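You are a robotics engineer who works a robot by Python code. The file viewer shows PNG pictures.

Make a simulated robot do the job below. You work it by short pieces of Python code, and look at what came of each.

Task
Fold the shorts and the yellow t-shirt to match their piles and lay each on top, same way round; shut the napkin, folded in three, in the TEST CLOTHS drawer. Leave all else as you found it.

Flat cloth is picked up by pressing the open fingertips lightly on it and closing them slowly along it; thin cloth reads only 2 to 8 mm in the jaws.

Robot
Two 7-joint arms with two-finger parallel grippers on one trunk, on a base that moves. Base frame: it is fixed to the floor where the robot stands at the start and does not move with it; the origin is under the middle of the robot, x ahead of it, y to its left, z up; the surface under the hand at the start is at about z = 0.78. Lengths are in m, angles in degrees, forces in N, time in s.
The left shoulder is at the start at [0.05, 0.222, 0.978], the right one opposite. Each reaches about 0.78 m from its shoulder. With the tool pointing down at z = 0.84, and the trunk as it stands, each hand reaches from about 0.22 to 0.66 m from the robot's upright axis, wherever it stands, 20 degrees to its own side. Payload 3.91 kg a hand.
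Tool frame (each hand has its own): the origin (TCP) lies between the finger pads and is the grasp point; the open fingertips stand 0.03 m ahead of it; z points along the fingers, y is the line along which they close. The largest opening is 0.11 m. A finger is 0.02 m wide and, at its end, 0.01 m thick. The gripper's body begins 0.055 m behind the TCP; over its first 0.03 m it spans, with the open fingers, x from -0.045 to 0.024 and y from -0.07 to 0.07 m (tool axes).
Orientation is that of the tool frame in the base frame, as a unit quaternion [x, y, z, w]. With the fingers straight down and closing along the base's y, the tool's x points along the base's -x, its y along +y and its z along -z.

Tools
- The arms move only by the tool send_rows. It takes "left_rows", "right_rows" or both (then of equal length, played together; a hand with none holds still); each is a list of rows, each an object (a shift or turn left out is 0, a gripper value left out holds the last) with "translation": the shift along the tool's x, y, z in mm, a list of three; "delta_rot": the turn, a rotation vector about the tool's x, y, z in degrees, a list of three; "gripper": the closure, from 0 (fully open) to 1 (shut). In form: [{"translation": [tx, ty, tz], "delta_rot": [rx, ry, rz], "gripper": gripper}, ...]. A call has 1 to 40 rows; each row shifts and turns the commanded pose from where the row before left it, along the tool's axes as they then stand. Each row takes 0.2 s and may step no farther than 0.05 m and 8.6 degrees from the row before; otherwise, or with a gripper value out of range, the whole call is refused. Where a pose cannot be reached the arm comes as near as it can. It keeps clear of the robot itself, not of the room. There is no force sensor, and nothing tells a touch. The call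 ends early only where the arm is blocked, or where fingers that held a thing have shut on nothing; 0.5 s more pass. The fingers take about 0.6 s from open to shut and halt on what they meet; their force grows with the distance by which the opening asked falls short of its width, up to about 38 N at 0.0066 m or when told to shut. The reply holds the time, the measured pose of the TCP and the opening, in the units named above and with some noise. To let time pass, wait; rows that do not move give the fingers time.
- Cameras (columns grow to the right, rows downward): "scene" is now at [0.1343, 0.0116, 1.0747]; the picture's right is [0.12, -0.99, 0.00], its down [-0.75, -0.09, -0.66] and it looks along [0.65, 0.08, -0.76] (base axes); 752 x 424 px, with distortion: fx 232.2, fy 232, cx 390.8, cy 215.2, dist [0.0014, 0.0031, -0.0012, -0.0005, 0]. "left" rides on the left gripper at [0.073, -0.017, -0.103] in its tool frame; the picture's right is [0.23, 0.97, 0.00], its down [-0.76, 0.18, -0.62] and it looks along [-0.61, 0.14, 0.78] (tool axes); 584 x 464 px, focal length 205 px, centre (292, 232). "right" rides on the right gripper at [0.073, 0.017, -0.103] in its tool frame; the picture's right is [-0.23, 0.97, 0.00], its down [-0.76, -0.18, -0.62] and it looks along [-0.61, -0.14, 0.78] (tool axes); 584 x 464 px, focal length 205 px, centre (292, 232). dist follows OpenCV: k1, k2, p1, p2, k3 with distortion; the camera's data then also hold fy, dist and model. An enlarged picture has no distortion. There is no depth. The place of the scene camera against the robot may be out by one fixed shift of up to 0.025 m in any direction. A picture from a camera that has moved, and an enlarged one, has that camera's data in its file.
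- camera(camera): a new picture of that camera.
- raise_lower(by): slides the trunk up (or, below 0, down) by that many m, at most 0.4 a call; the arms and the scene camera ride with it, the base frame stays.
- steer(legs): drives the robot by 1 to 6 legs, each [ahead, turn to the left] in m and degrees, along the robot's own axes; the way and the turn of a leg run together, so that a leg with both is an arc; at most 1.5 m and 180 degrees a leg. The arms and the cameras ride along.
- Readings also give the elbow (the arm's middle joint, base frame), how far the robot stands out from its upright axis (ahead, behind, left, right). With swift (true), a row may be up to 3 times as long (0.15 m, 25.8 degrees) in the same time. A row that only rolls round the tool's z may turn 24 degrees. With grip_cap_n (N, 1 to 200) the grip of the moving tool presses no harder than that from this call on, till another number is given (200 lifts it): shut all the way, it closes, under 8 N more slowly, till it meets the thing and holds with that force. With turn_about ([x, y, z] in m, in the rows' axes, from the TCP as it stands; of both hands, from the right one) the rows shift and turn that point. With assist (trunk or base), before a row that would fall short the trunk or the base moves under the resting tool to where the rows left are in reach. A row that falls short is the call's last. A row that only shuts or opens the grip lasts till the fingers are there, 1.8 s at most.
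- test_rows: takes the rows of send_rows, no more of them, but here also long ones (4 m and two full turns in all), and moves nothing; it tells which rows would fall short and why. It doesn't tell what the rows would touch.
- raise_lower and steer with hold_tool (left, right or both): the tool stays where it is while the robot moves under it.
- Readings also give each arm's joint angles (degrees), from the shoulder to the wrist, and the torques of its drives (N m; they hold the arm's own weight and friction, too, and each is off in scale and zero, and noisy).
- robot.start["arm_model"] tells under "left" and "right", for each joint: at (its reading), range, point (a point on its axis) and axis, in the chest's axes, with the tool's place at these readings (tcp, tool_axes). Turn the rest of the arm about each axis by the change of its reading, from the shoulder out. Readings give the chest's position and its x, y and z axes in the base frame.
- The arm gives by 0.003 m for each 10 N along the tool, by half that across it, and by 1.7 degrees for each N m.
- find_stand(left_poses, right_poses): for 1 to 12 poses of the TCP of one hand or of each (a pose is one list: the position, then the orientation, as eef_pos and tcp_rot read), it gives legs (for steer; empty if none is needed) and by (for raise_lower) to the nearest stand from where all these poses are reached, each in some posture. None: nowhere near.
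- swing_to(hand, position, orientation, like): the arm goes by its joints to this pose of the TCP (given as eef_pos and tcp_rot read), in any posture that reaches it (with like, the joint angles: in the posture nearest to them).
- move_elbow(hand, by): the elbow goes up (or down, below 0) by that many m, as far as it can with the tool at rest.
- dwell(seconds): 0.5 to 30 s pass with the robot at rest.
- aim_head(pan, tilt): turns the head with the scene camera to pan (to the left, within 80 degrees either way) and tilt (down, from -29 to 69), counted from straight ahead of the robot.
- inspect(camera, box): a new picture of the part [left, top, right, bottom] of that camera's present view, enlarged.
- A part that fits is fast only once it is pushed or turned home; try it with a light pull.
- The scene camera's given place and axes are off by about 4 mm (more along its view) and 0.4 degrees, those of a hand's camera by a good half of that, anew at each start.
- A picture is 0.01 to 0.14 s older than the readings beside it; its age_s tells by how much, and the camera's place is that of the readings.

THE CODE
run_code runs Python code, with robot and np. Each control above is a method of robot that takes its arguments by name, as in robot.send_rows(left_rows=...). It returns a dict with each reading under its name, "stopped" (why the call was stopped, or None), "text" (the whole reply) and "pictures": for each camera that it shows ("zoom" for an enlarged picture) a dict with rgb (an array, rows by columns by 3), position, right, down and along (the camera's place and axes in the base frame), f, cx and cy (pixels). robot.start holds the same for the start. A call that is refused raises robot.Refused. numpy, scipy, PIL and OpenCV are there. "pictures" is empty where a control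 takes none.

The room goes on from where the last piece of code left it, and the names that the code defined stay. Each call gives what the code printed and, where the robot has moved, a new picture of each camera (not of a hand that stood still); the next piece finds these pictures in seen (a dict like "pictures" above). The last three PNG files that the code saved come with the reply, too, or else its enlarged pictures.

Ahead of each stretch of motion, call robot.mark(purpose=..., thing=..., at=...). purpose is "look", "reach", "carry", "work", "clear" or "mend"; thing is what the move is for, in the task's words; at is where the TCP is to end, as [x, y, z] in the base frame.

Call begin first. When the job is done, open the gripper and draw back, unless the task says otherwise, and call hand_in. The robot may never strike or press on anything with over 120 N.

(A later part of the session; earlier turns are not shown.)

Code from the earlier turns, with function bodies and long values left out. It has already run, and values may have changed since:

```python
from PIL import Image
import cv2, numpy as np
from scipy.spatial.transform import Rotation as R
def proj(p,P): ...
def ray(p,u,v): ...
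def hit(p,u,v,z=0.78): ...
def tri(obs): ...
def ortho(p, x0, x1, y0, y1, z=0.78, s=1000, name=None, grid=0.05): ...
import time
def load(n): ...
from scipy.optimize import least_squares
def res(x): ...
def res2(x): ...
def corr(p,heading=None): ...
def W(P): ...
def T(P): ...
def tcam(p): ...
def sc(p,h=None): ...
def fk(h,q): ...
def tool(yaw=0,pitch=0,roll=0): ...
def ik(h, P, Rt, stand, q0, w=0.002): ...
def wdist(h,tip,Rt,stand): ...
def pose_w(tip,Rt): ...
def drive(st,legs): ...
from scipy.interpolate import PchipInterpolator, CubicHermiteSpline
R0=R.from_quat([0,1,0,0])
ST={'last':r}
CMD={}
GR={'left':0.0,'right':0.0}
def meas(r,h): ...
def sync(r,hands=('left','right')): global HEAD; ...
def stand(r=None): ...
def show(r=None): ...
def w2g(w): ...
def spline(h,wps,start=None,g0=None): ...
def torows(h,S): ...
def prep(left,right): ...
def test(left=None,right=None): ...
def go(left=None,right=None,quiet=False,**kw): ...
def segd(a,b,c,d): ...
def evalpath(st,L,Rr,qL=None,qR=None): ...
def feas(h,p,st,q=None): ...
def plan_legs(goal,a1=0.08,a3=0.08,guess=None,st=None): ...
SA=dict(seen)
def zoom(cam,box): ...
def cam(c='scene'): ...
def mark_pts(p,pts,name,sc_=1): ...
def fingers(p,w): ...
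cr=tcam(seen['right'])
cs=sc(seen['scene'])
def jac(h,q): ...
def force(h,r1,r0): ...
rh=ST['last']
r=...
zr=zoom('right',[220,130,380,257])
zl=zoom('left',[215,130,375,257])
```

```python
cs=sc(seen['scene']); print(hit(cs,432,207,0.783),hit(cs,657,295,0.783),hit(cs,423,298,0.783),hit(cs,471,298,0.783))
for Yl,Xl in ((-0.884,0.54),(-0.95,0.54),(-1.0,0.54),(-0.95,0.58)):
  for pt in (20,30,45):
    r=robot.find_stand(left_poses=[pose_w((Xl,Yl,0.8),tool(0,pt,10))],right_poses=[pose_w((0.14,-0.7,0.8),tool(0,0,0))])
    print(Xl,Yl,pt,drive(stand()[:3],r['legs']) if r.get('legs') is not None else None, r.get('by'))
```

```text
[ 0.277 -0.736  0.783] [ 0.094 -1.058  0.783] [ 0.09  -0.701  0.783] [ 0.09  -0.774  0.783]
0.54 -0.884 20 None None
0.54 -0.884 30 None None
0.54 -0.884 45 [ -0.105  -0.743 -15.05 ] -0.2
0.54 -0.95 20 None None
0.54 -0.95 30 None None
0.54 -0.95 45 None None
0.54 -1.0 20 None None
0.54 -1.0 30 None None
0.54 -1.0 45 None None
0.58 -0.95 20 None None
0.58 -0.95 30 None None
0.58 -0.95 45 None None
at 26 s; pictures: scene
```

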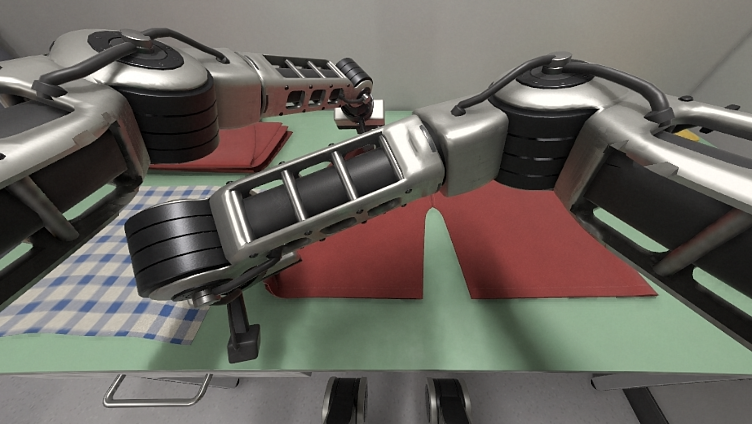

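```python
Yc=-0.737
def arc(X,r,s,h=0.85):
    z=h*r*(1-abs(s)**1.3) if s>=0 else h*r*(1-s*s)**0.75
    return (X,Yc+r*s,0.788+z)
rf,rn=0.151,0.279
Lw=[(0.4,0.54,-0.59,0.80,0,36,0),(1.4,*arc(0.538,rf,0.55),0,38,0),(2.6,*arc(0.535,rf,0.05),0,44,0)]
Rw=[(0.4,0.136,-0.468,0.805,32,25,0),(1.4,*arc(0.14,rn,0.55),20,20,0),(2.6,*arc(0.142,rn,0.05),5,15,5)]
t=test(Lw,Rw)
st=(-0.18,-0.668,-40,1.056)
print(feas('left',(0.535,-0.73,0.915,0,44,0),st),feas('right',(0.142,-0.723,1.02,5,15,5),st),feas('left',(0.54,-0.884,0.80,0,45,12),st),feas('right',(0.141,-1.012,0.8,-25,0,35),st))
```

```text
left 13 max step mm 20.0 deg 1.3
right 13 max step mm 37.1 deg 3.4
every row is in reach
0.431 e0.0 j2  58 0.429 e0.0 j2  -9 0.554 e0.0 j2  16 0.458 e0.0 j2  35
at 26 s; pictures: scene
```

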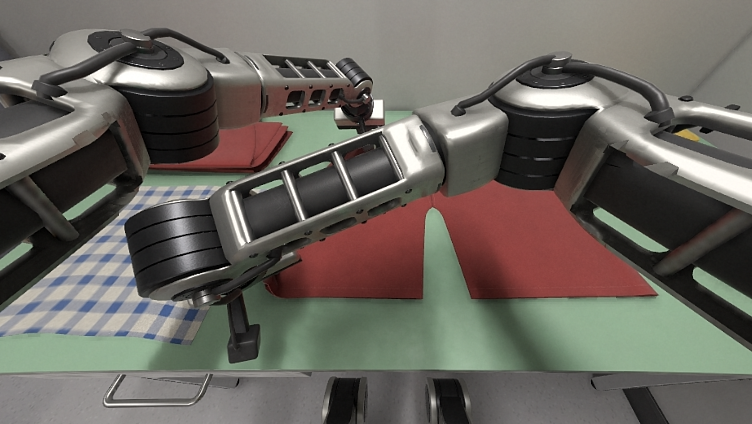

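```python
robot.mark(purpose='work',thing='shorts',at=W([0.52,-0.884,0.82]).tolist())
Rw=[(0.4,0.136,-0.468,0.805,32,25,0),(1.4,*arc(0.14,rn,0.55),20,16,0),(2.6,*arc(0.142,rn,0.05),5,3,5)]
t0=time.time(); r=go(Lw,Rw); print(time.time()-t0)
```

```text
t 29.6 stopped None stand [-0.18  -0.668 -0.05   1.058]
  left [0.5339, -0.7295, 0.9125, -0.0651, 43.9848, -0.0369] w 0.0078 elbow [ 0.139 -0.571  1.074] q [94.9, -21.3, -111.8, 16.7, -96.9, 54.3, -132.5] tau [16.16, 0.99, 1.79, -2.28, -0.38, -0.6, 0.07]
  right [0.1427, -0.7229, 1.0194, 5.1475, 3.0741, 4.9138] w 0.0039 elbow [ 0.119 -1.018  1.154] q [109.8, 29.2, -74.0, 114.2, -65.6, 100.0, -94.6] tau [10.63, -0.14, 5.01, -1.91, 0.02, -0.1, 0.08]
16.919747829437256
at 30 s; pictures: scene, right, left
```

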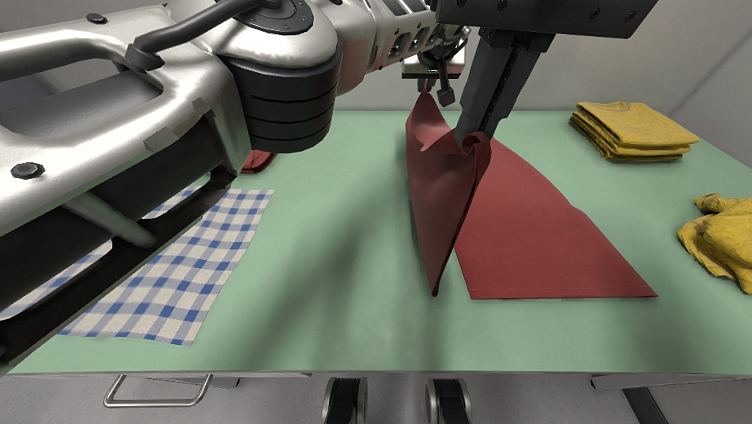

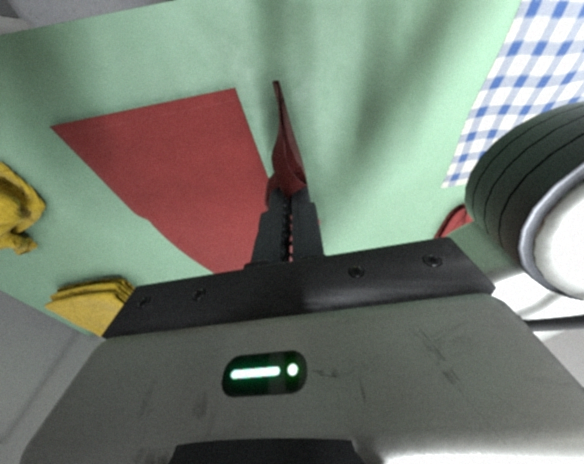

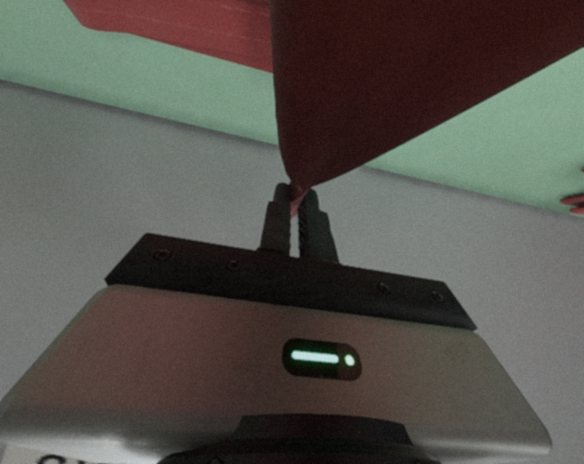

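```python
t0=time.time()
r=robot.steer(legs=[[0,-38]],hold_tool='both'); sync(r); show(r); print(time.time()-t0)
Lw=[(0.9,*arc(0.537,rf,-0.55),0,44,4),(1.6,*arc(0.54,rf,-0.9),0,45,10),(2.2,0.54,-0.887,0.802,0,45,14)]
Rw=[(0.9,*arc(0.142,rn,-0.55),-8,0,18),(1.6,*arc(0.143,rn,-0.9),-18,0,32),(2.2,0.143,-1.014,0.802,-22,0,40)]
t=test(Lw,Rw)
```

```text
t 37.1 stopped None stand [ -0.179  -0.667 -38.05    1.058]
  left [0.535, -0.7261, 0.9119, 0.2515, 44.0853, -0.1702] w 0.0078 elbow [ 0.274 -0.471  1.15 ] q [119.6, 48.3, -130.9, 91.5, -117.1, 64.5, -90.7] tau [13.08, -3.8, 5.82, -2.22, -0.64, -0.08, 0.03]
  right [0.1431, -0.7213, 1.0192, 5.3751, 2.9792, 5.031] w 0.0039 elbow [-0.019 -0.975  1.164] q [110.6, -11.5, -74.0, 82.1, -70.7, 97.8, -124.4] tau [10.75, 2.71, 5.91, -1.59, 0.1, 0.04, 0.0]
34.79059863090515
left 11 max step mm 26.7 deg 1.9
right 11 max step mm 49.6 deg 5.3
every row is in reach
at 37 s; pictures: scene, left
```

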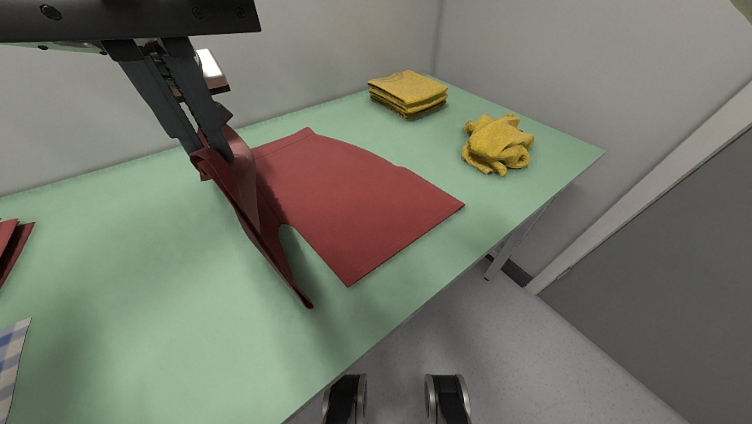

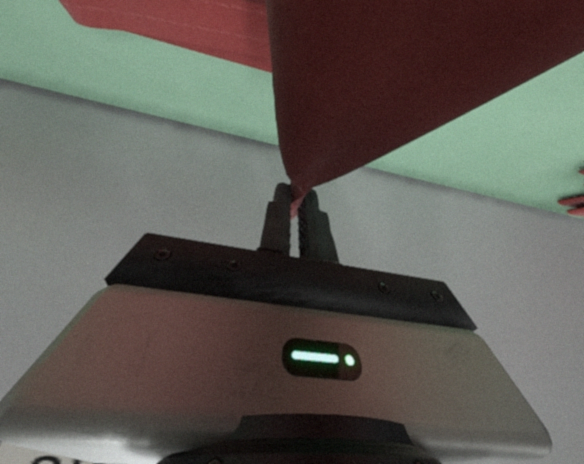

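```python
cs=sc(seen['scene']); print(hit(cs,465,204,0.783),hit(cs,308,127,0.79),hit(cs,348,287,0.783),hit(cs,310,308,0.783),hit(cs,605,151,0.78))
Lw=[(1.1,*arc(0.537,rf,-0.55),0,44,4),(1.9,*arc(0.54,rf,-0.9),0,45,10),(2.6,0.54,-0.887,0.802,0,45,14)]
Rw=[(1.1,*arc(0.142,rn,-0.55),-8,0,18),(1.9,*arc(0.143,rn,-0.9),-18,0,32),(2.6,0.143,-1.014,0.802,-22,0,40)]
r=go(Lw,Rw)
z=zoom('scene',[230,100,500,300])
```

```text
[ 0.104 -1.062  0.783] [ 0.572 -0.934  0.79 ] [ 0.098 -0.779  0.783] [ 0.105 -0.718  0.783] [ 0.007 -1.495  0.78 ]
t 40.5 stopped None stand [ -0.179  -0.667 -38.05    1.057]
  left [0.5392, -0.8866, 0.8025, -0.0296, 45.1702, 13.9944] w 0.0081 elbow [ 0.243 -0.687  1.04 ] q [88.7, 7.5, -121.3, 36.8, -114.8, 67.4, -103.7] tau [18.02, 0.22, 2.41, -2.5, -0.74, -0.03, 0.09]
  right [0.1434, -1.0143, 0.8017, -22.0472, -0.1516, 39.8198] w 0.0036 elbow [-0.198 -1.147  0.972] q [68.5, 37.8, -73.1, 82.5, -70.5, 74.4, -158.7] tau [14.58, 0.58, 5.52, 2.41, 0.41, -0.06, 0.07]
at 40 s; pictures: scene, right, left, 083_zoom.png
```

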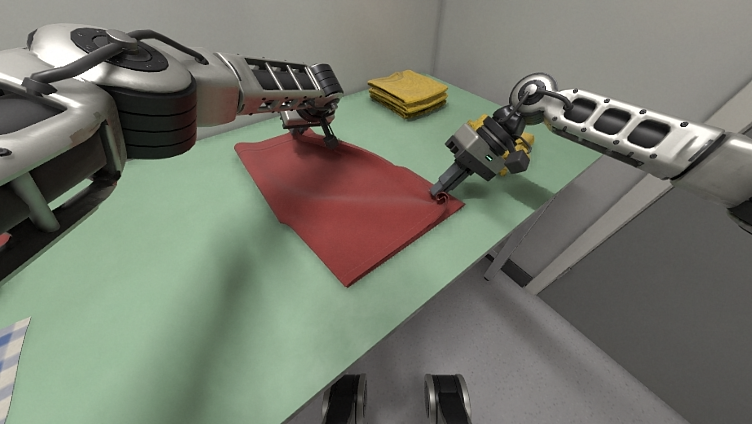

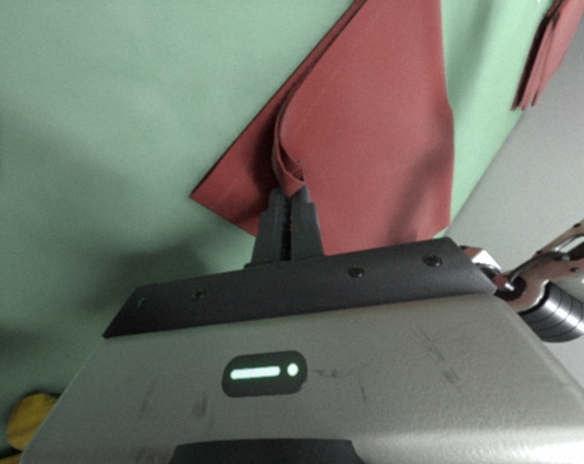

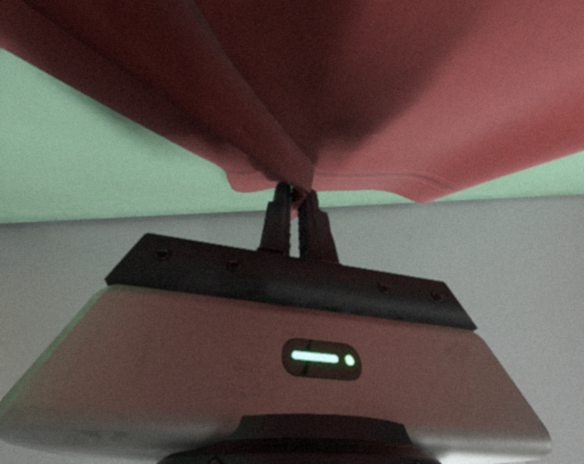

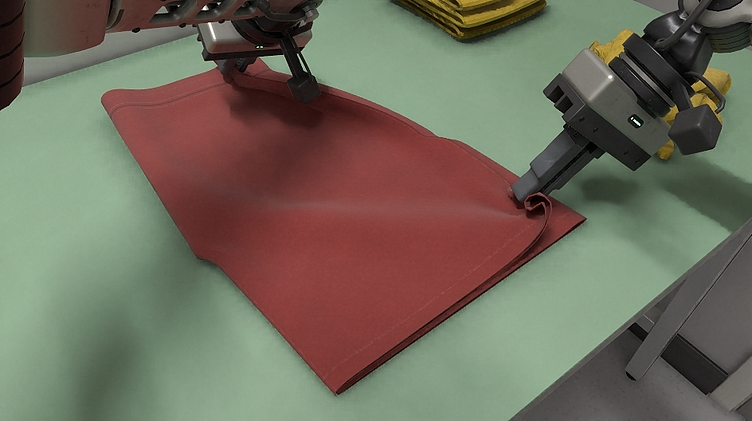

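```python
robot.mark(purpose='clear',thing='shorts',at=W([0.5,-0.9,0.86]).tolist())
r=go([(1.0,0.54,-0.892,0.808,0,45,12,0.06)],[(1.0,0.143,-1.02,0.815,-22,0,34,0.06)])
z=zoom('scene',[230,100,500,300])
```

```text
t 41.9 stopped None stand [ -0.179  -0.667 -38.05    1.057]
  left [0.5395, -0.8915, 0.808, -0.0627, 45.2141, 12.1174] w 0.0601 elbow [ 0.245 -0.685  1.044] q [89.5, 8.1, -120.8, 37.9, -114.8, 66.7, -102.5] tau [18.03, -0.27, 2.91, -2.38, -0.51, -0.01, 0.11]
  right [0.1434, -1.0195, 0.8146, -21.8893, 0.1716, 33.9969] w 0.0595 elbow [-0.191 -1.15   0.987] q [72.5, 37.3, -74.7, 84.5, -74.2, 76.7, -153.8] tau [13.92, 1.08, 6.32, 1.59, 0.52, -0.37, -0.02]
at 42 s; pictures: scene, right, left, 086_zoom.png
```

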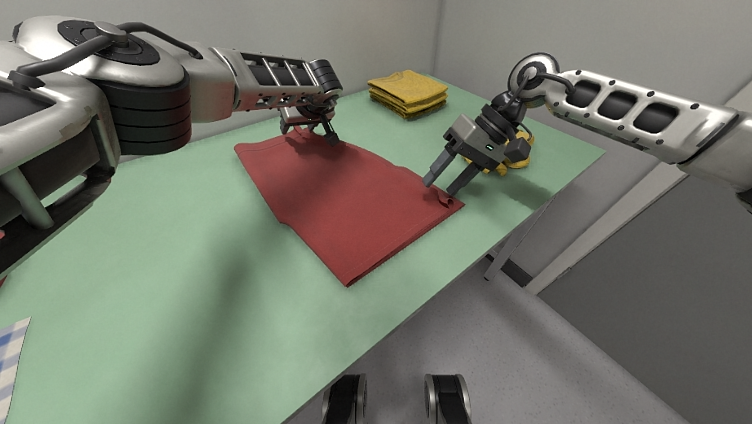

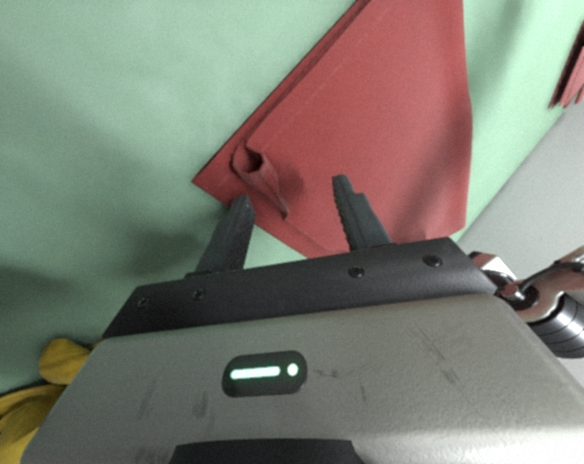

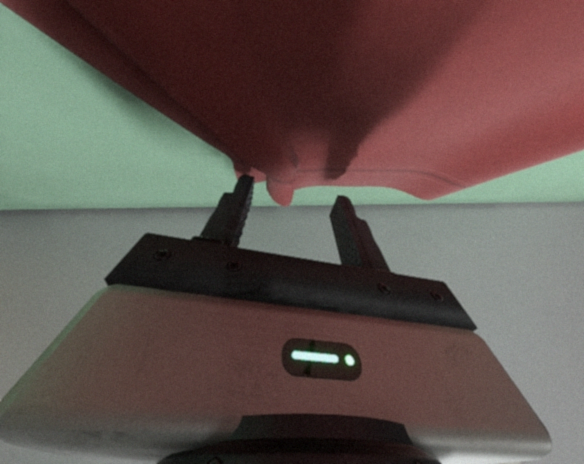

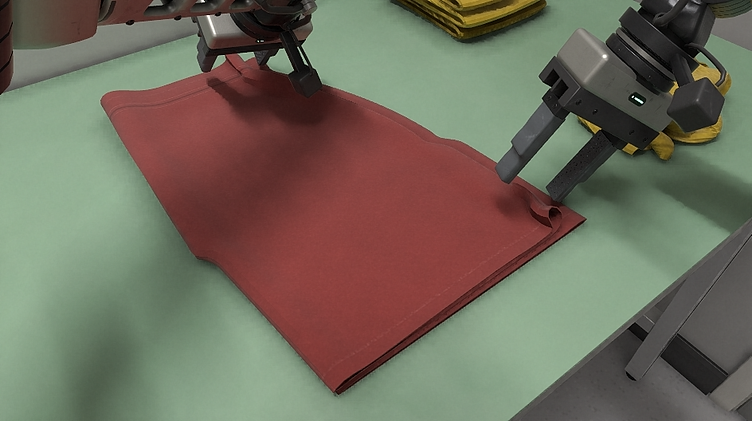

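```python
zr=zoom('right',[170,110,330,237]); zl=zoom('left',[215,120,375,247]); z=zoom('scene',[370,160,495,230])
cr=tcam(seen['right']); print(hit(cr,192,182,0.782),hit(cr,233,160,0.79),hit(cr,248,143,0.788),hit(cr,287,216,0.788))
```

```text
[ 0.096 -1.058  0.782] [ 0.103 -1.028  0.79 ] [ 0.103 -1.012  0.788] [ 0.172 -1.026  0.788]
at 42 s; pictures: 088_zoom.png, 089_zoom.png, 090_zoom.png
```

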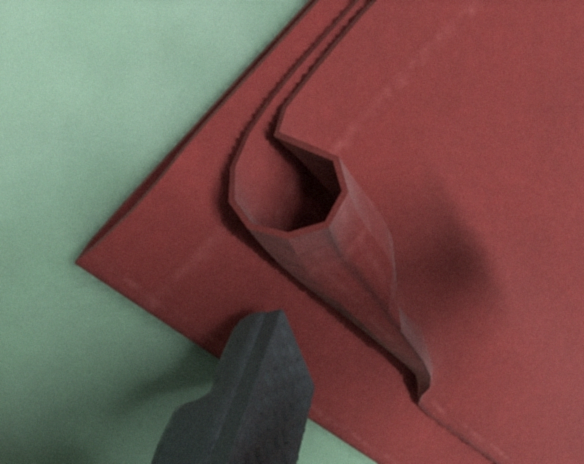

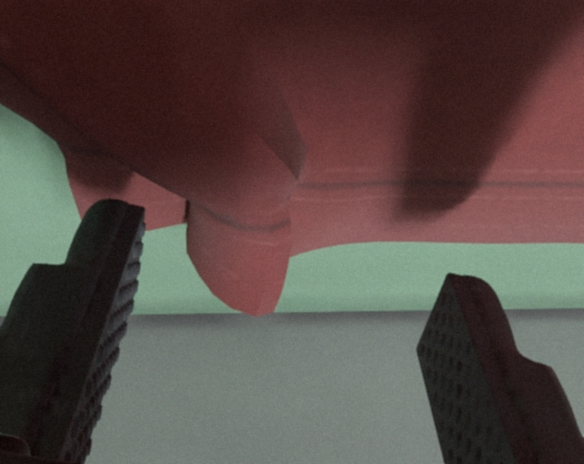

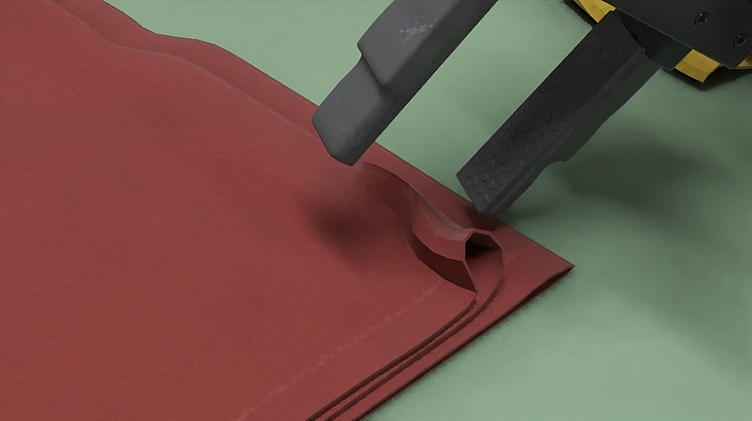

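```python
Lw=[(0.8,0.55,-0.897,0.8005,0,47,-8,0.05),(2.0,0.55,-0.952,0.7985,0,48,-12,0.03),(2.6,0.52,-0.95,0.83,0,45,-8,0.04),(3.6,0.40,-0.82,0.88,0,25,0,0.06)]
Rw=[(0.5,0.128,-1.017,0.812,-10,0,10,0.055),(1.0,0.115,-1.015,0.7955,0,0,-12,0.05),(2.2,0.113,-1.095,0.7945,0,0,-12,0.05),(2.8,0.14,-1.10,0.84,0,3,-6,0.05),(3.6,0.24,-1.07,0.88,0,15,0,0.06)]
t=test(Lw,Rw)
if 'every row' in t['text']:
    robot.mark(purpose='work',thing='shorts',at=W([0.113,-1.095,0.825]).tolist())
    r=go(Lw,Rw)
```

```text
left 18 max step mm 47.3 deg 6.4
right 18 max step mm 32.7 deg 12.3
every row is in reach
Traceback (most recent call last):
  File "code33", line 7, in <module>
    r=go(Lw,Rw)
  File "code17", line 56, in go
    r=robot.send_rows(**{h+'_rows':torows(h,s[i:i+40]) for h,s in S.items()},**kw)
Refused: row 1 steps farther than a row can; nothing moved
at 42 s; pictures: scene
```

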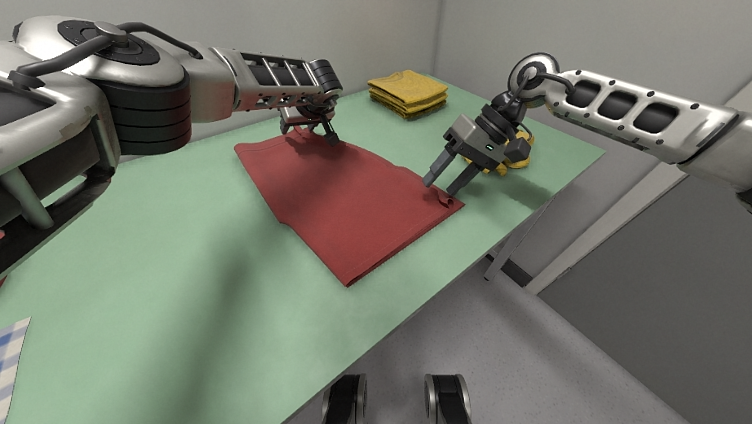

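```python
def curve(h,wps):
    P=[np.r_[CMD[h],GR[h]]]; ts=[0]
    for w in wps:
        g=P[-1][6] if len(w)<8 or w[7] is None else w2g(w[7])
        ts.append(w[0]); P.append(np.r_[w[1:7],g])
    P=np.array(P); ts=np.array(ts,float)
    d=PchipInterpolator(ts,P).derivative()(ts)
    d[0]=0.5*(P[1]-P[0])/(ts[1]-ts[0]); d[-1]=0.3*(P[-1]-P[-2])/(ts[-1]-ts[-2])
    c=CubicHermiteSpline(ts,P,d)
    return (lambda t:c(np.minimum(t,ts[-1]))),ts[-1]
LIM=[0.046,8.0]
def toolv(S): return R.from_euler('ZXY',np.c_[S[:,3],S[:,5],-S[:,4]],degrees=True)*R0
def prep(left,right):
    C={h:curve(h,w) for h,w in(('left',left),('right',right)) if w is not None}
    Tt=max(c[1] for c in C.values()); t=np.linspace(0,Tt,600); need=np.diff(t)
    for h,(c,_) in C.items():
        S=c(t); Rr=toolv(S); p=S[:,:3]-0.03*Rr.apply([0,0,1])
        need=np.maximum(need,np.linalg.norm(np.diff(p,axis=0),axis=1)/LIM[0]*0.2)
        need=np.maximum(need,np.degrees((Rr[:-1].inv()*Rr[1:]).magnitude())/LIM[1]*0.2)
    cum=np.r_[0,np.cumsum(need)]; n=int(np.ceil(cum[-1]/0.2-1e-6))
    tt=np.interp(np.linspace(0,cum[-1],n+1)[1:],cum,t)
    return {h:c(tt) for h,(c,_) in C.items()},n
t=test(Lw,Rw)
if 'every row' in t['text']:
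    robot.mark(purpose='work',thing='shorts',at=W([0.113,-1.095,0.825]).tolist())
    r=go(Lw,Rw)
    z=zoom('scene',[220,100,490,300])
```

```text
left 20 max step mm 45.4 deg 5.4
right 20 max step mm 31.6 deg 7.9
every row is in reach
t 46.6 stopped None stand [ -0.179  -0.667 -38.05    1.058]
  left [0.3994, -0.82, 0.8799, -0.1377, 25.3244, 0.1385] w 0.0603 elbow [ 0.284 -0.537  1.132] q [108.9, 37.3, -112.8, 93.4, -101.2, 79.5, -85.6] tau [14.0, -1.57, 6.25, -1.54, -0.25, 0.1, 0.09]
  right [0.2402, -1.0696, 0.8802, -0.1165, 15.0638, 0.0808] w 0.0606 elbow [-0.101 -1.113  1.06 ] q [89.9, 19.4, -82.9, 70.1, -95.8, 81.9, -167.2] tau [15.69, 0.32, 5.68, 0.77, -0.07, -0.33, 0.05]
at 47 s; pictures: scene, right, left, 096_zoom.png
```

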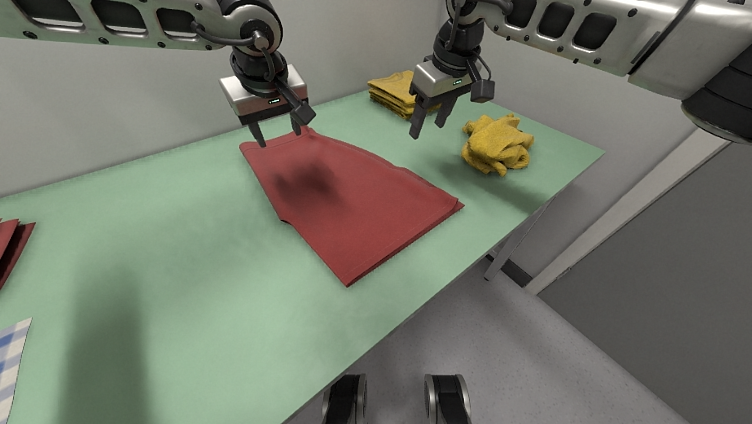

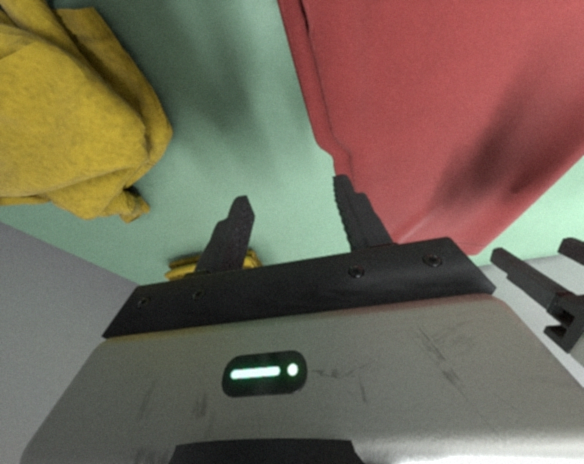

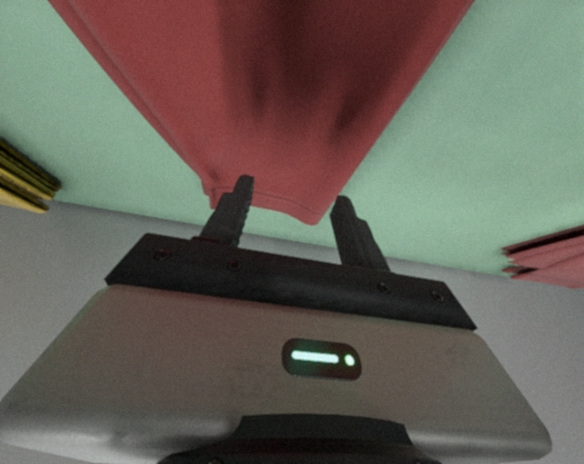

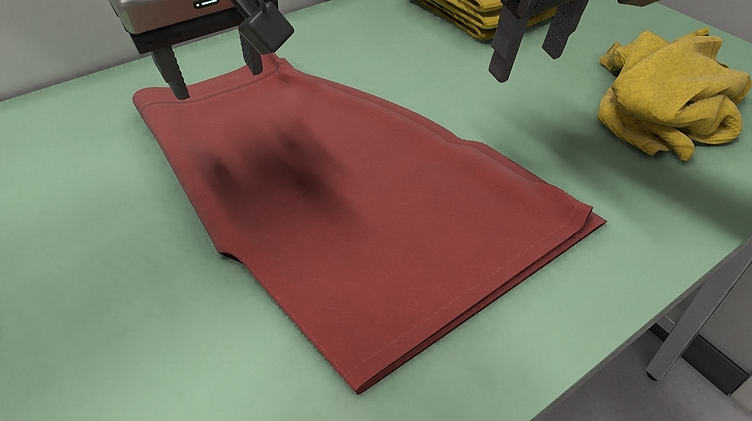

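```python
a=ortho(z,0.05,0.62,-1.12,-0.68,z=0.786,s=1200)
b=ortho(tcam(seen['left']),0.05,0.62,-1.12,-0.68,z=0.786,s=1200)
c=ortho(tcam(seen['right']),0.05,0.62,-1.12,-0.68,z=0.786,s=1200)
Image.fromarray(np.hstack([a,b,c])).save('o1.png')
```

```text
at 47 s; pictures: o1.png
```

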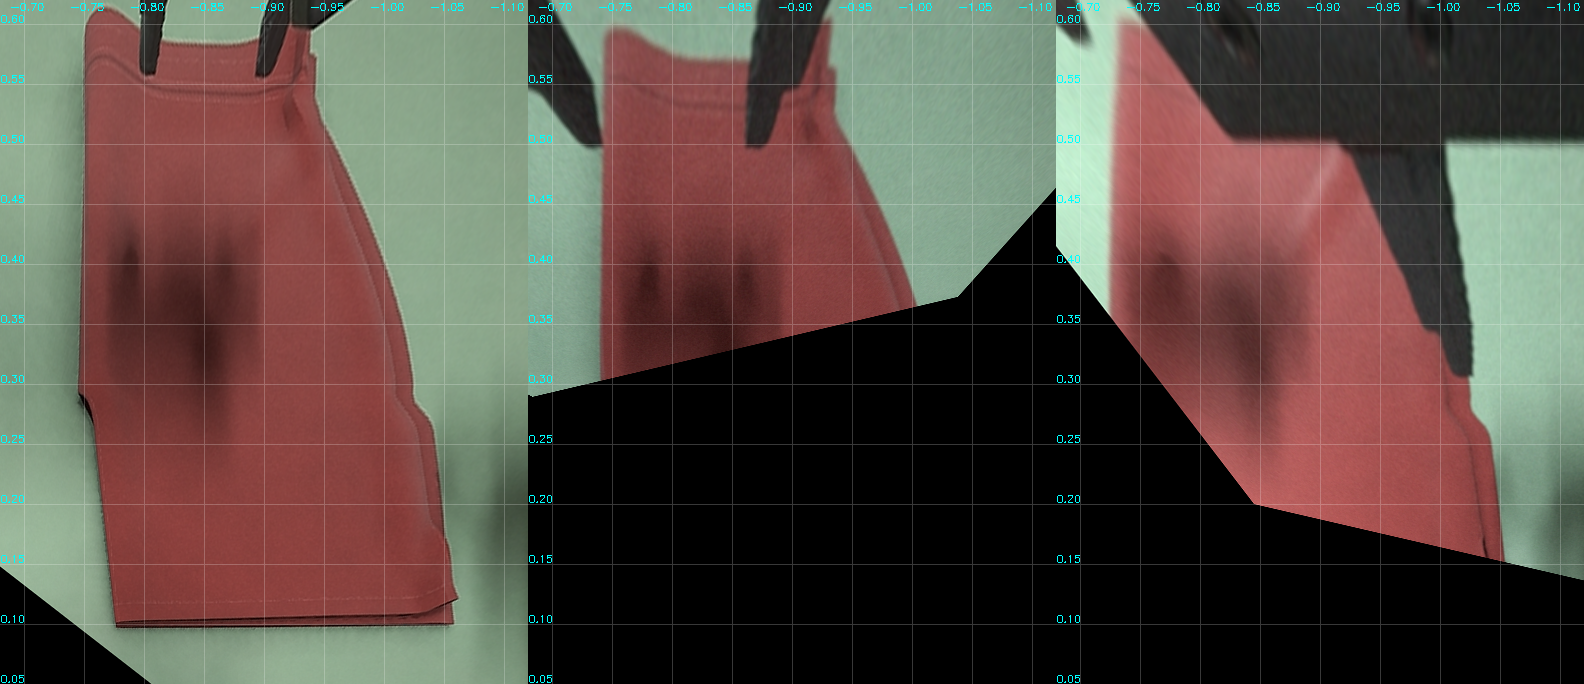

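```python
robot.mark(purpose='reach',thing='shorts',at=W([0.305,-0.775,0.84]).tolist())
r=robot.steer(legs=[[0,15]]); sync(r); show(r)
Lw=[(2.0,0.306,-0.776,0.825,90,-12,0,0.072)]
Rw=[(2.0,0.306,-0.984,0.825,-90,-12,0,0.072)]
t=test(Lw,Rw)
```

```text
t 48.2 stopped None stand [ -0.182  -0.668 -22.65    1.058]
  left [0.4193, -0.6628, 0.8801, 15.007, 25.2531, 0.1805] w 0.0603 elbow [ 0.234 -0.42   1.132] q [108.9, 37.3, -112.8, 93.5, -101.2, 79.5, -85.6] tau [13.19, -1.77, 5.95, -1.85, -0.29, 0.04, 0.07]
  right [0.331, -0.9459, 0.8799, 14.9997, 15.0541, 0.062] w 0.0606 elbow [ 0.013 -1.076  1.06 ] q [89.9, 19.5, -82.9, 70.1, -95.8, 81.8, -167.3] tau [16.13, 0.35, 5.99, 0.46, 0.01, -0.27, -0.02]
left 15 max step mm 10.9 deg 5.8
right 15 max step mm 5.8 deg 7.5
every row is in reach
at 48 s; pictures: scene, right, left
```

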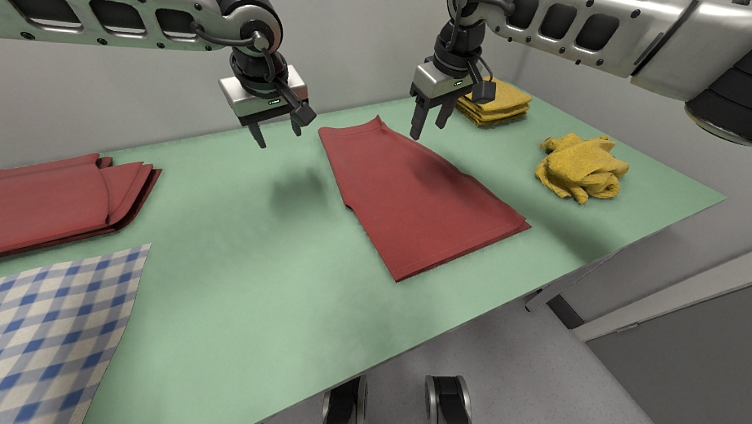

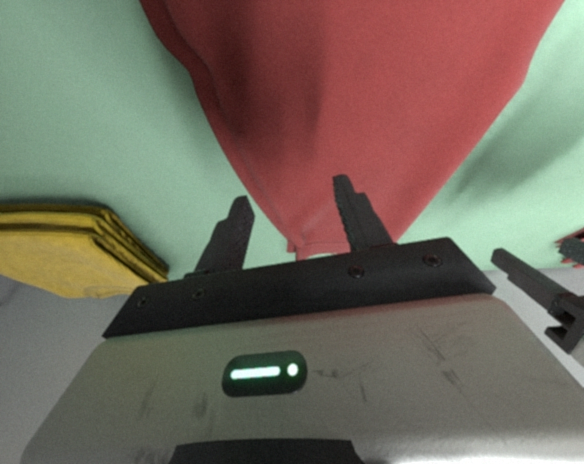

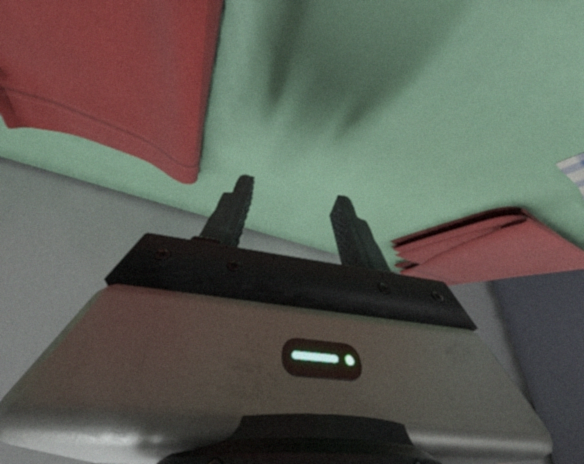

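```python
Lw=[(2.0,0.306,-0.776,0.815,90,-12,0,0.072),(2.8,0.306,-0.776,0.7855,90,-12,0)]
Rw=[(2.0,0.306,-0.984,0.815,-90,-12,0,0.072),(2.8,0.306,-0.984,0.7855,-90,-12,0)]
r=go(Lw,Rw)
for h in('left','right'): print(h,(meas(r,h)-CMD[h])[:3]*1000)
```

```text
t 52.6 stopped None stand [ -0.182  -0.668 -22.65    1.059]
  left [0.3064, -0.7761, 0.7868, 89.9216, -12.1169, -0.2379] w 0.0723 elbow [ 0.248 -0.456  1.07 ] q [93.4, 31.3, -105.6, 91.5, -85.8, 64.2, -8.3] tau [12.9, -0.76, 5.5, -0.32, 0.1, -0.19, 0.03]
  right [0.3061, -0.9838, 0.7867, -89.9686, -12.0962, 0.2622] w 0.0715 elbow [ 0.019 -1.063  1.013] q [80.3, 16.6, -81.4, 50.3, -88.9, 86.1, -80.3] tau [16.09, -0.6, 3.88, 1.22, 0.08, 0.08, 0.01]
left [ 0.419 -0.106  1.269]
right [0.098 0.25  1.166]
at 53 s; pictures: scene, right, left
```

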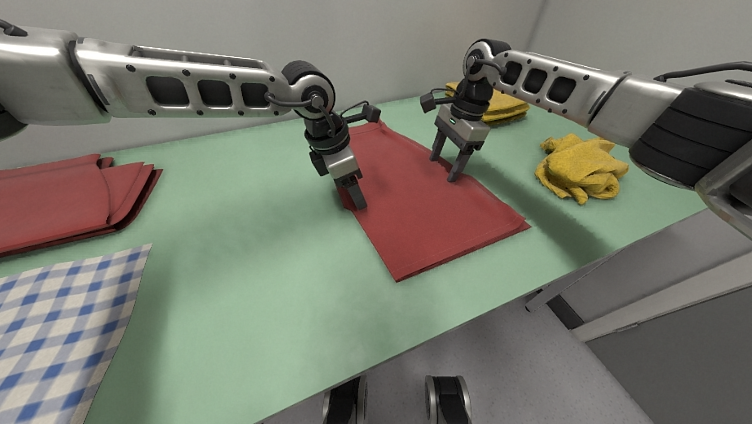

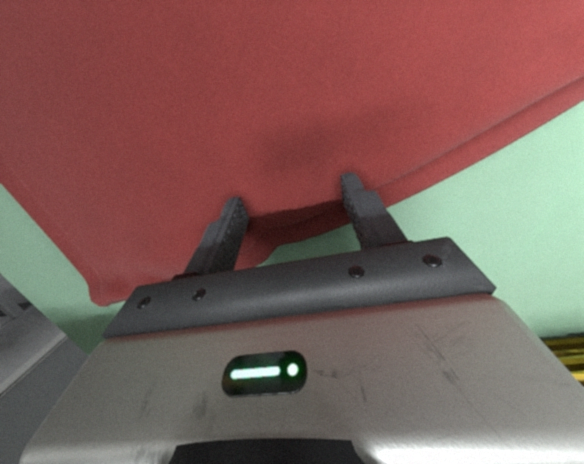

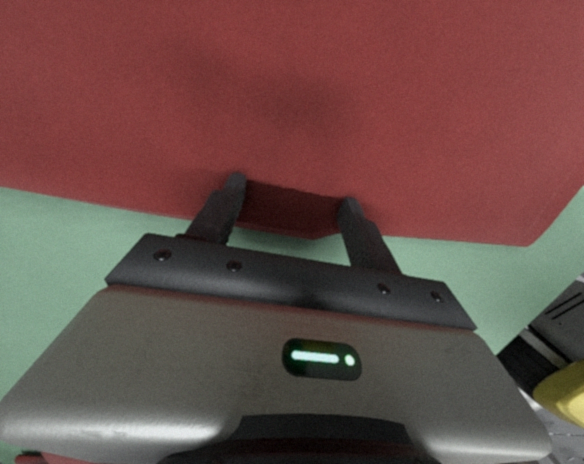

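```python
robot.mark(purpose='work',thing='shorts',at=W([0.306,-0.776,0.815]).tolist())
r=go([(0.2,0.306,-0.776,0.784,90,-12,0,0.072),(2.4,0.306,-0.776,0.784,90,-12,0,0.0),(2.8,0.306,-0.776,0.784,90,-12,0,0.0)],
     [(0.2,0.306,-0.984,0.784,-90,-12,0,0.072),(2.4,0.306,-0.984,0.784,-90,-12,0,0.0),(2.8,0.306,-0.984,0.784,-90,-12,0,0.0)])
for h in('left','right'): print(h,(meas(r,h)-CMD[h])[:3]*1000)
z=zoom('scene',[300,110,550,290])
```

```text
t 66.8 stopped None stand [ -0.182  -0.668 -22.65    1.059]
  left [0.3066, -0.7765, 0.7871, 89.9128, -12.1941, -0.1541] w 0.0078 elbow [ 0.248 -0.456  1.069] q [93.3, 31.4, -105.4, 91.4, -85.7, 64.2, -8.5] tau [10.69, -1.33, 4.02, 0.42, 0.46, 0.09, 0.08]
  right [0.3068, -0.9835, 0.7871, -89.9686, -12.0962, 0.2622] w 0.007 elbow [ 0.019 -1.062  1.013] q [80.3, 16.4, -81.4, 49.9, -88.9, 86.1, -80.3] tau [13.55, 0.55, 2.76, 1.36, 0.04, 0.44, 0.0]
left [ 0.649 -0.469  3.077]
right [0.821 0.491 3.066]
at 67 s; pictures: scene, right, left, 104_zoom.png
```

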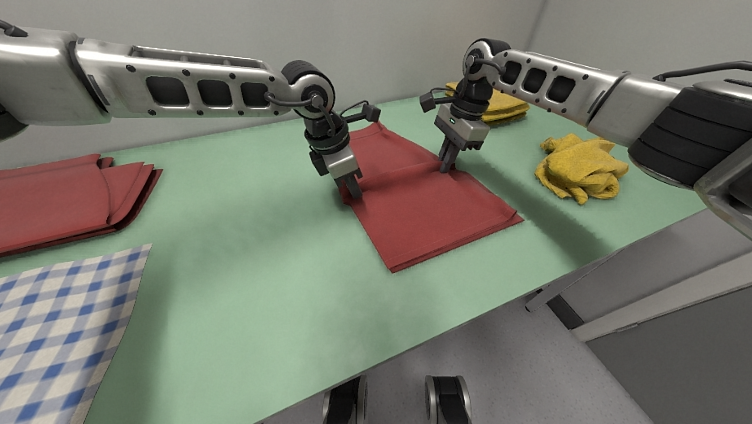

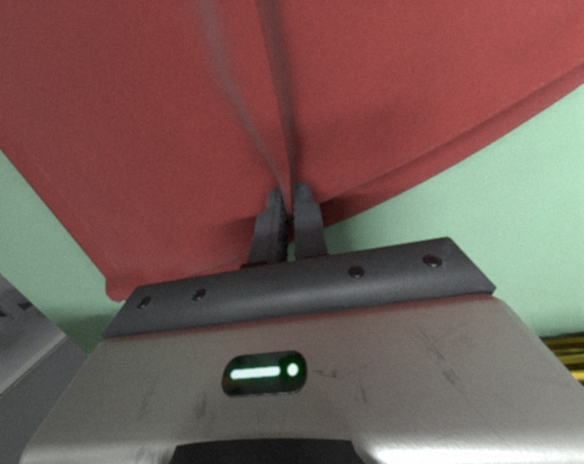

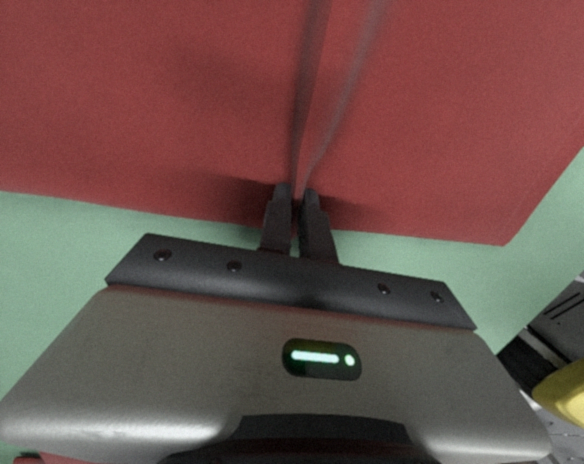

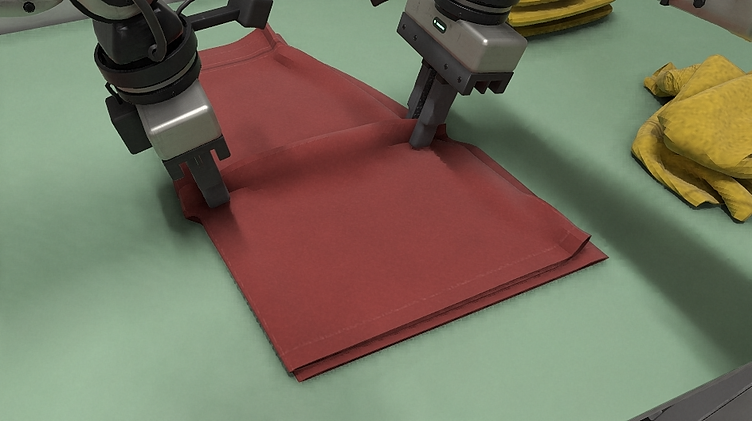

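```python
def pair(t,c,yaw,half,lean,pit=-12,w=None):
    """both hands on a line through c turned by yaw; closing across the line; lean: tips forward"""
    n=np.array([-np.sin(np.radians(yaw)),np.cos(np.radians(yaw)),0]); c=np.array(c,float)
    return (t,*(c+half*n),90+yaw,pit,-lean,w),(t,*(c-half*n),-90+yaw,pit,lean,w)
def pairs(lst):
    a=[pair(*x) for x in lst]; return [x[0] for x in a],[x[1] for x in a]
Lw,Rw=pairs([(0.6,(0.306,-0.88,0.83),0,0.104,0),(2.0,(0.31,-0.875,1.0),-4,0.104,20),(3.2,(0.36,-0.83,1.085),-28,0.104,55)])
t=test(Lw,Rw)
if 'every row' in t['text']:
    robot.mark(purpose='carry',thing='shorts',at=W([0.40,-0.10,0.84]).tolist())
    r=go(Lw,Rw)
```

```text
left 17 max step mm 26.0 deg 7.6
right 17 max step mm 26.1 deg 7.6
every row is in reach
t 71.1 stopped None stand [ -0.182  -0.668 -22.65    1.058]
  left [0.4087, -0.7377, 1.0846, 61.7878, -11.9265, -55.2544] w 0.007 elbow [ 0.199 -0.341  1.148] q [117.7, 52.6, -95.8, 107.2, -105.0, 56.0, -37.9] tau [12.07, -2.97, 7.02, -2.35, -0.6, -0.67, 0.11]
  right [0.3112, -0.9219, 1.0845, -117.9774, -12.3268, 54.7216] w 0.0065 elbow [-0.027 -1.107  1.127] q [103.8, 28.3, -76.8, 105.8, -124.4, 84.0, -14.4] tau [14.22, 0.68, 6.32, -1.53, -0.87, -0.36, -0.02]
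at 71 s; pictures: scene, right, left
```

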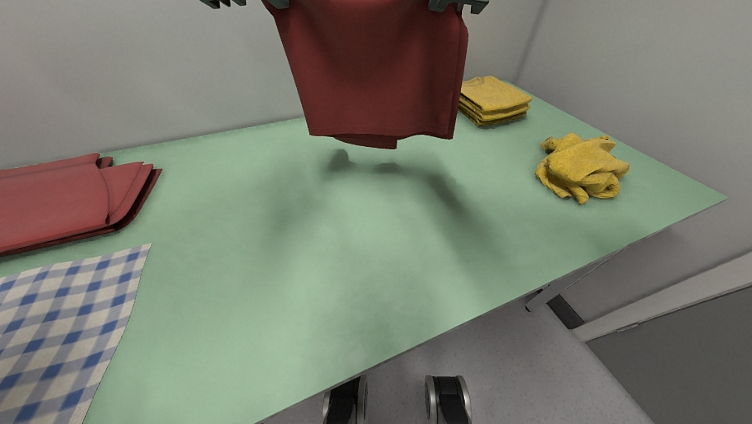

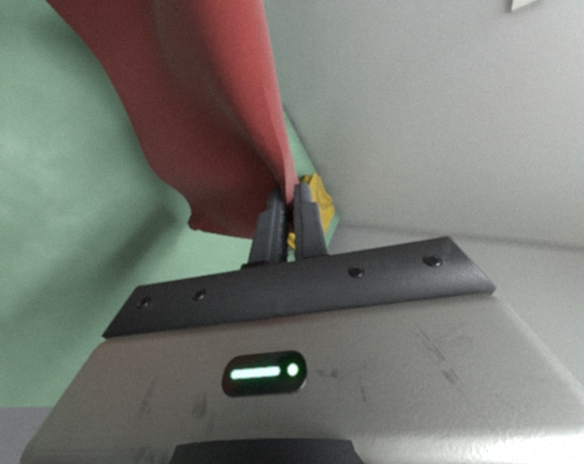

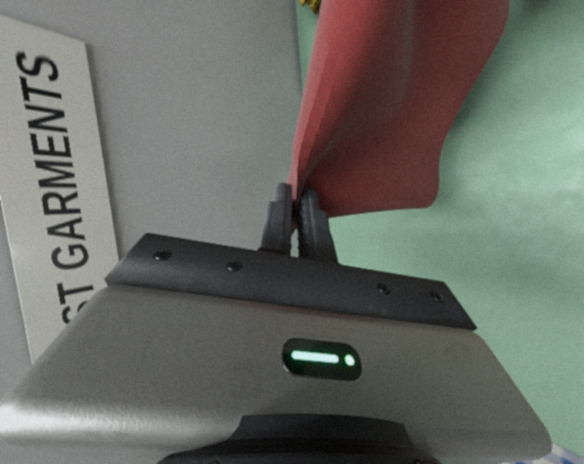

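```python
cs,cl,cr=sc(seen['scene']),tcam(seen['left']),tcam(seen['right'])
Ry=R.from_euler('z',28,degrees=True)
for n,o in (('hem left',[(cs,310,135),(cl,437,205)]),('hem right',[(cs,452,138),(cr,190,227)])):
    X,e=tri(o); print(n,X,Ry.apply(X-[0.36,-0.83,1.085]),e)
s_=stand(); Rs=R.from_euler('z',-s_[2],degrees=True)
for z_ in (0.12,0.2): print([Rs.apply(hit(cs,u,v,z_)-[s_[0],s_[1],0]) for u,v in((326,384),(366,375),(426,376),(466,378))])
goal=np.array([-0.155,-0.385,8])
def f(x): return (drive(s_[:3],[[x[0],-25],[0,x[1]],[x[2],-6]])-goal)*[1,1,.01]
x=least_squares(f,[-0.35,60,0.3]).x; legs=[[float(x[0]),-25],[0,float(x[1])],[float(x[2]),-6]]; print(legs,[drive(s_[:3],legs[:i]) for i in(1,2,3)])
st=(*goal,1.058)
for X,Z,le in((0.62,1.04,72),(0.60,1.04,70),(0.5,0.93,62),(0.415,0.825,55)):
    l,rr=pair(0,(X,-0.201,Z),0,0.104,le); print(feas('left',l[1:7],st,np.array(r['left_joint angles'])),feas('right',rr[1:7],st,np.array(r['right_joint angles'])))
```

```text
hem left [ 0.37  -0.722  0.904] [-0.042  0.1   -0.181] [array([ 1.4, -0.2]), array([-0. ,  2.1])]
hem right [ 0.285 -0.964  0.887] [-0.003 -0.154 -0.198] [array([-4.1,  0.7]), array([2.7, 4.7])]
[array([0.211, 0.246, 0.12 ]), array([0.238, 0.106, 0.12 ]), array([ 0.235, -0.111,  0.12 ]), array([ 0.229, -0.254,  0.12 ])]
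[array([0.206, 0.228, 0.2  ]), array([0.23 , 0.099, 0.2  ]), array([ 0.227, -0.101,  0.2  ]), array([ 0.222, -0.233,  0.2  ])]
[[-0.38088930710646834, -25], [0, 61.65], [0.3419236423981791, -6]] [array([ -0.49,  -0.45, -47.65]), array([-0.49, -0.45, 14.  ]), array([-0.155, -0.385,  8.   ])]
0.564 e0.0 j2  22 0.551 e0.0 j2   4
0.548 e0.0 j2  27 0.536 e0.0 j2   7
0.460 e0.0 j2  46 0.458 e0.0 j2  17
0.405 e0.0 j2  56 0.414 e0.0 j2  18
at 71 s; pictures: none, as the robot has not moved
```

```python
t0=time.time()
r=robot.steer(legs=legs); sync(r); show(r); print(time.time()-t0)
```

```text
t 86.2 stopped stopped in leg 3: the robot was blocked; the commanded pose is now the measured one stand [-0.183 -0.389  8.65   1.058]
  left [0.3575, -0.1405, 1.084, 93.5522, -11.8464, -55.0714] w 0.0068 elbow [-0.026  0.088  1.148] q [117.6, 52.3, -95.7, 107.2, -105.3, 56.5, -37.2] tau [12.23, -2.88, 7.33, -2.39, -0.57, -0.66, 0.13]
  right [0.3697, -0.3487, 1.0845, -86.4962, -12.2429, 54.8581] w 0.0065 elbow [ 0.177 -0.683  1.127] q [103.7, 28.4, -76.8, 106.0, -124.6, 83.9, -14.4] tau [14.33, 0.15, 6.44, -1.28, -0.9, -0.37, -0.04]
73.56401228904724
at 86 s; pictures: scene, right, left
```

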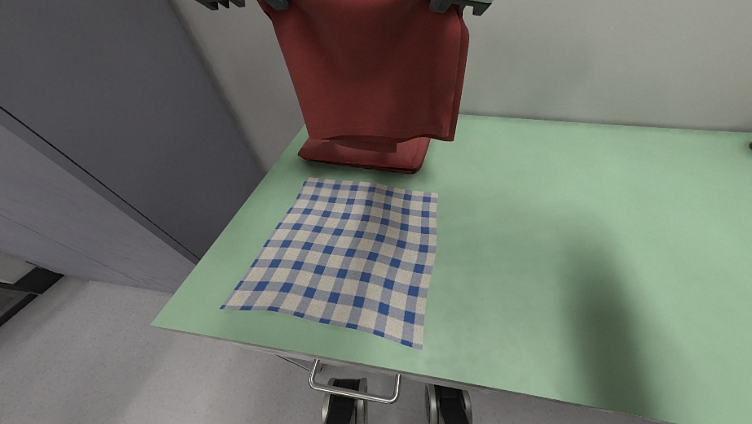

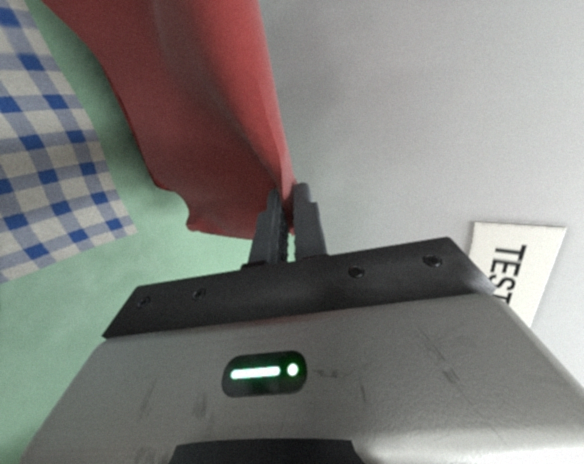

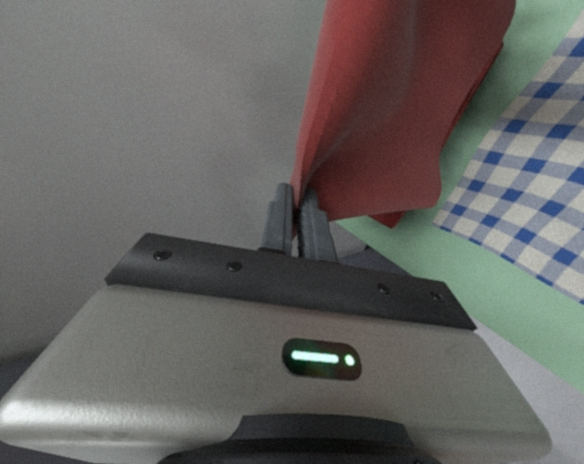

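```python
cs=sc(seen['scene']); print(hit(cs,151,324),hit(cs,660,421),hit(cs,220,308),hit(cs,422,349))
z=zoom('scene',[280,100,480,213])
ortho(z,0.28,0.62,-0.42,0.0,z=0.808,s=1400,name='o1.png')
z2=zoom('scene',[270,330,437,424])
Image.fromarray(z['rgb']).save('a.png');Image.fromarray(z2['rgb']).save('b.png')
st=stand()
for X,Z,le in((0.60,1.05,80),(0.61,1.05,80),(0.60,1.04,72)):
    l,rr=pair(0,(X,-0.201,Z),0,0.104,le); print(feas('left',l[1:7],st,np.array(r['left_joint angles'])),feas('right',rr[1:7],st,np.array(r['right_joint angles'])))
```

```text
[-0.004  0.004  0.78 ] [-0.008 -0.654  0.78 ] [ 0.031 -0.079  0.78 ] [ 0.022 -0.382  0.78 ]
0.566 e0.0 j2  20 0.549 e0.0 j2   5
0.576 e0.0 j2  16 0.558 e0.0 j2   3
0.575 e0.0 j2  17 0.557 e0.0 j2   3
at 90 s; pictures: o1.png, a.png, b.png
```

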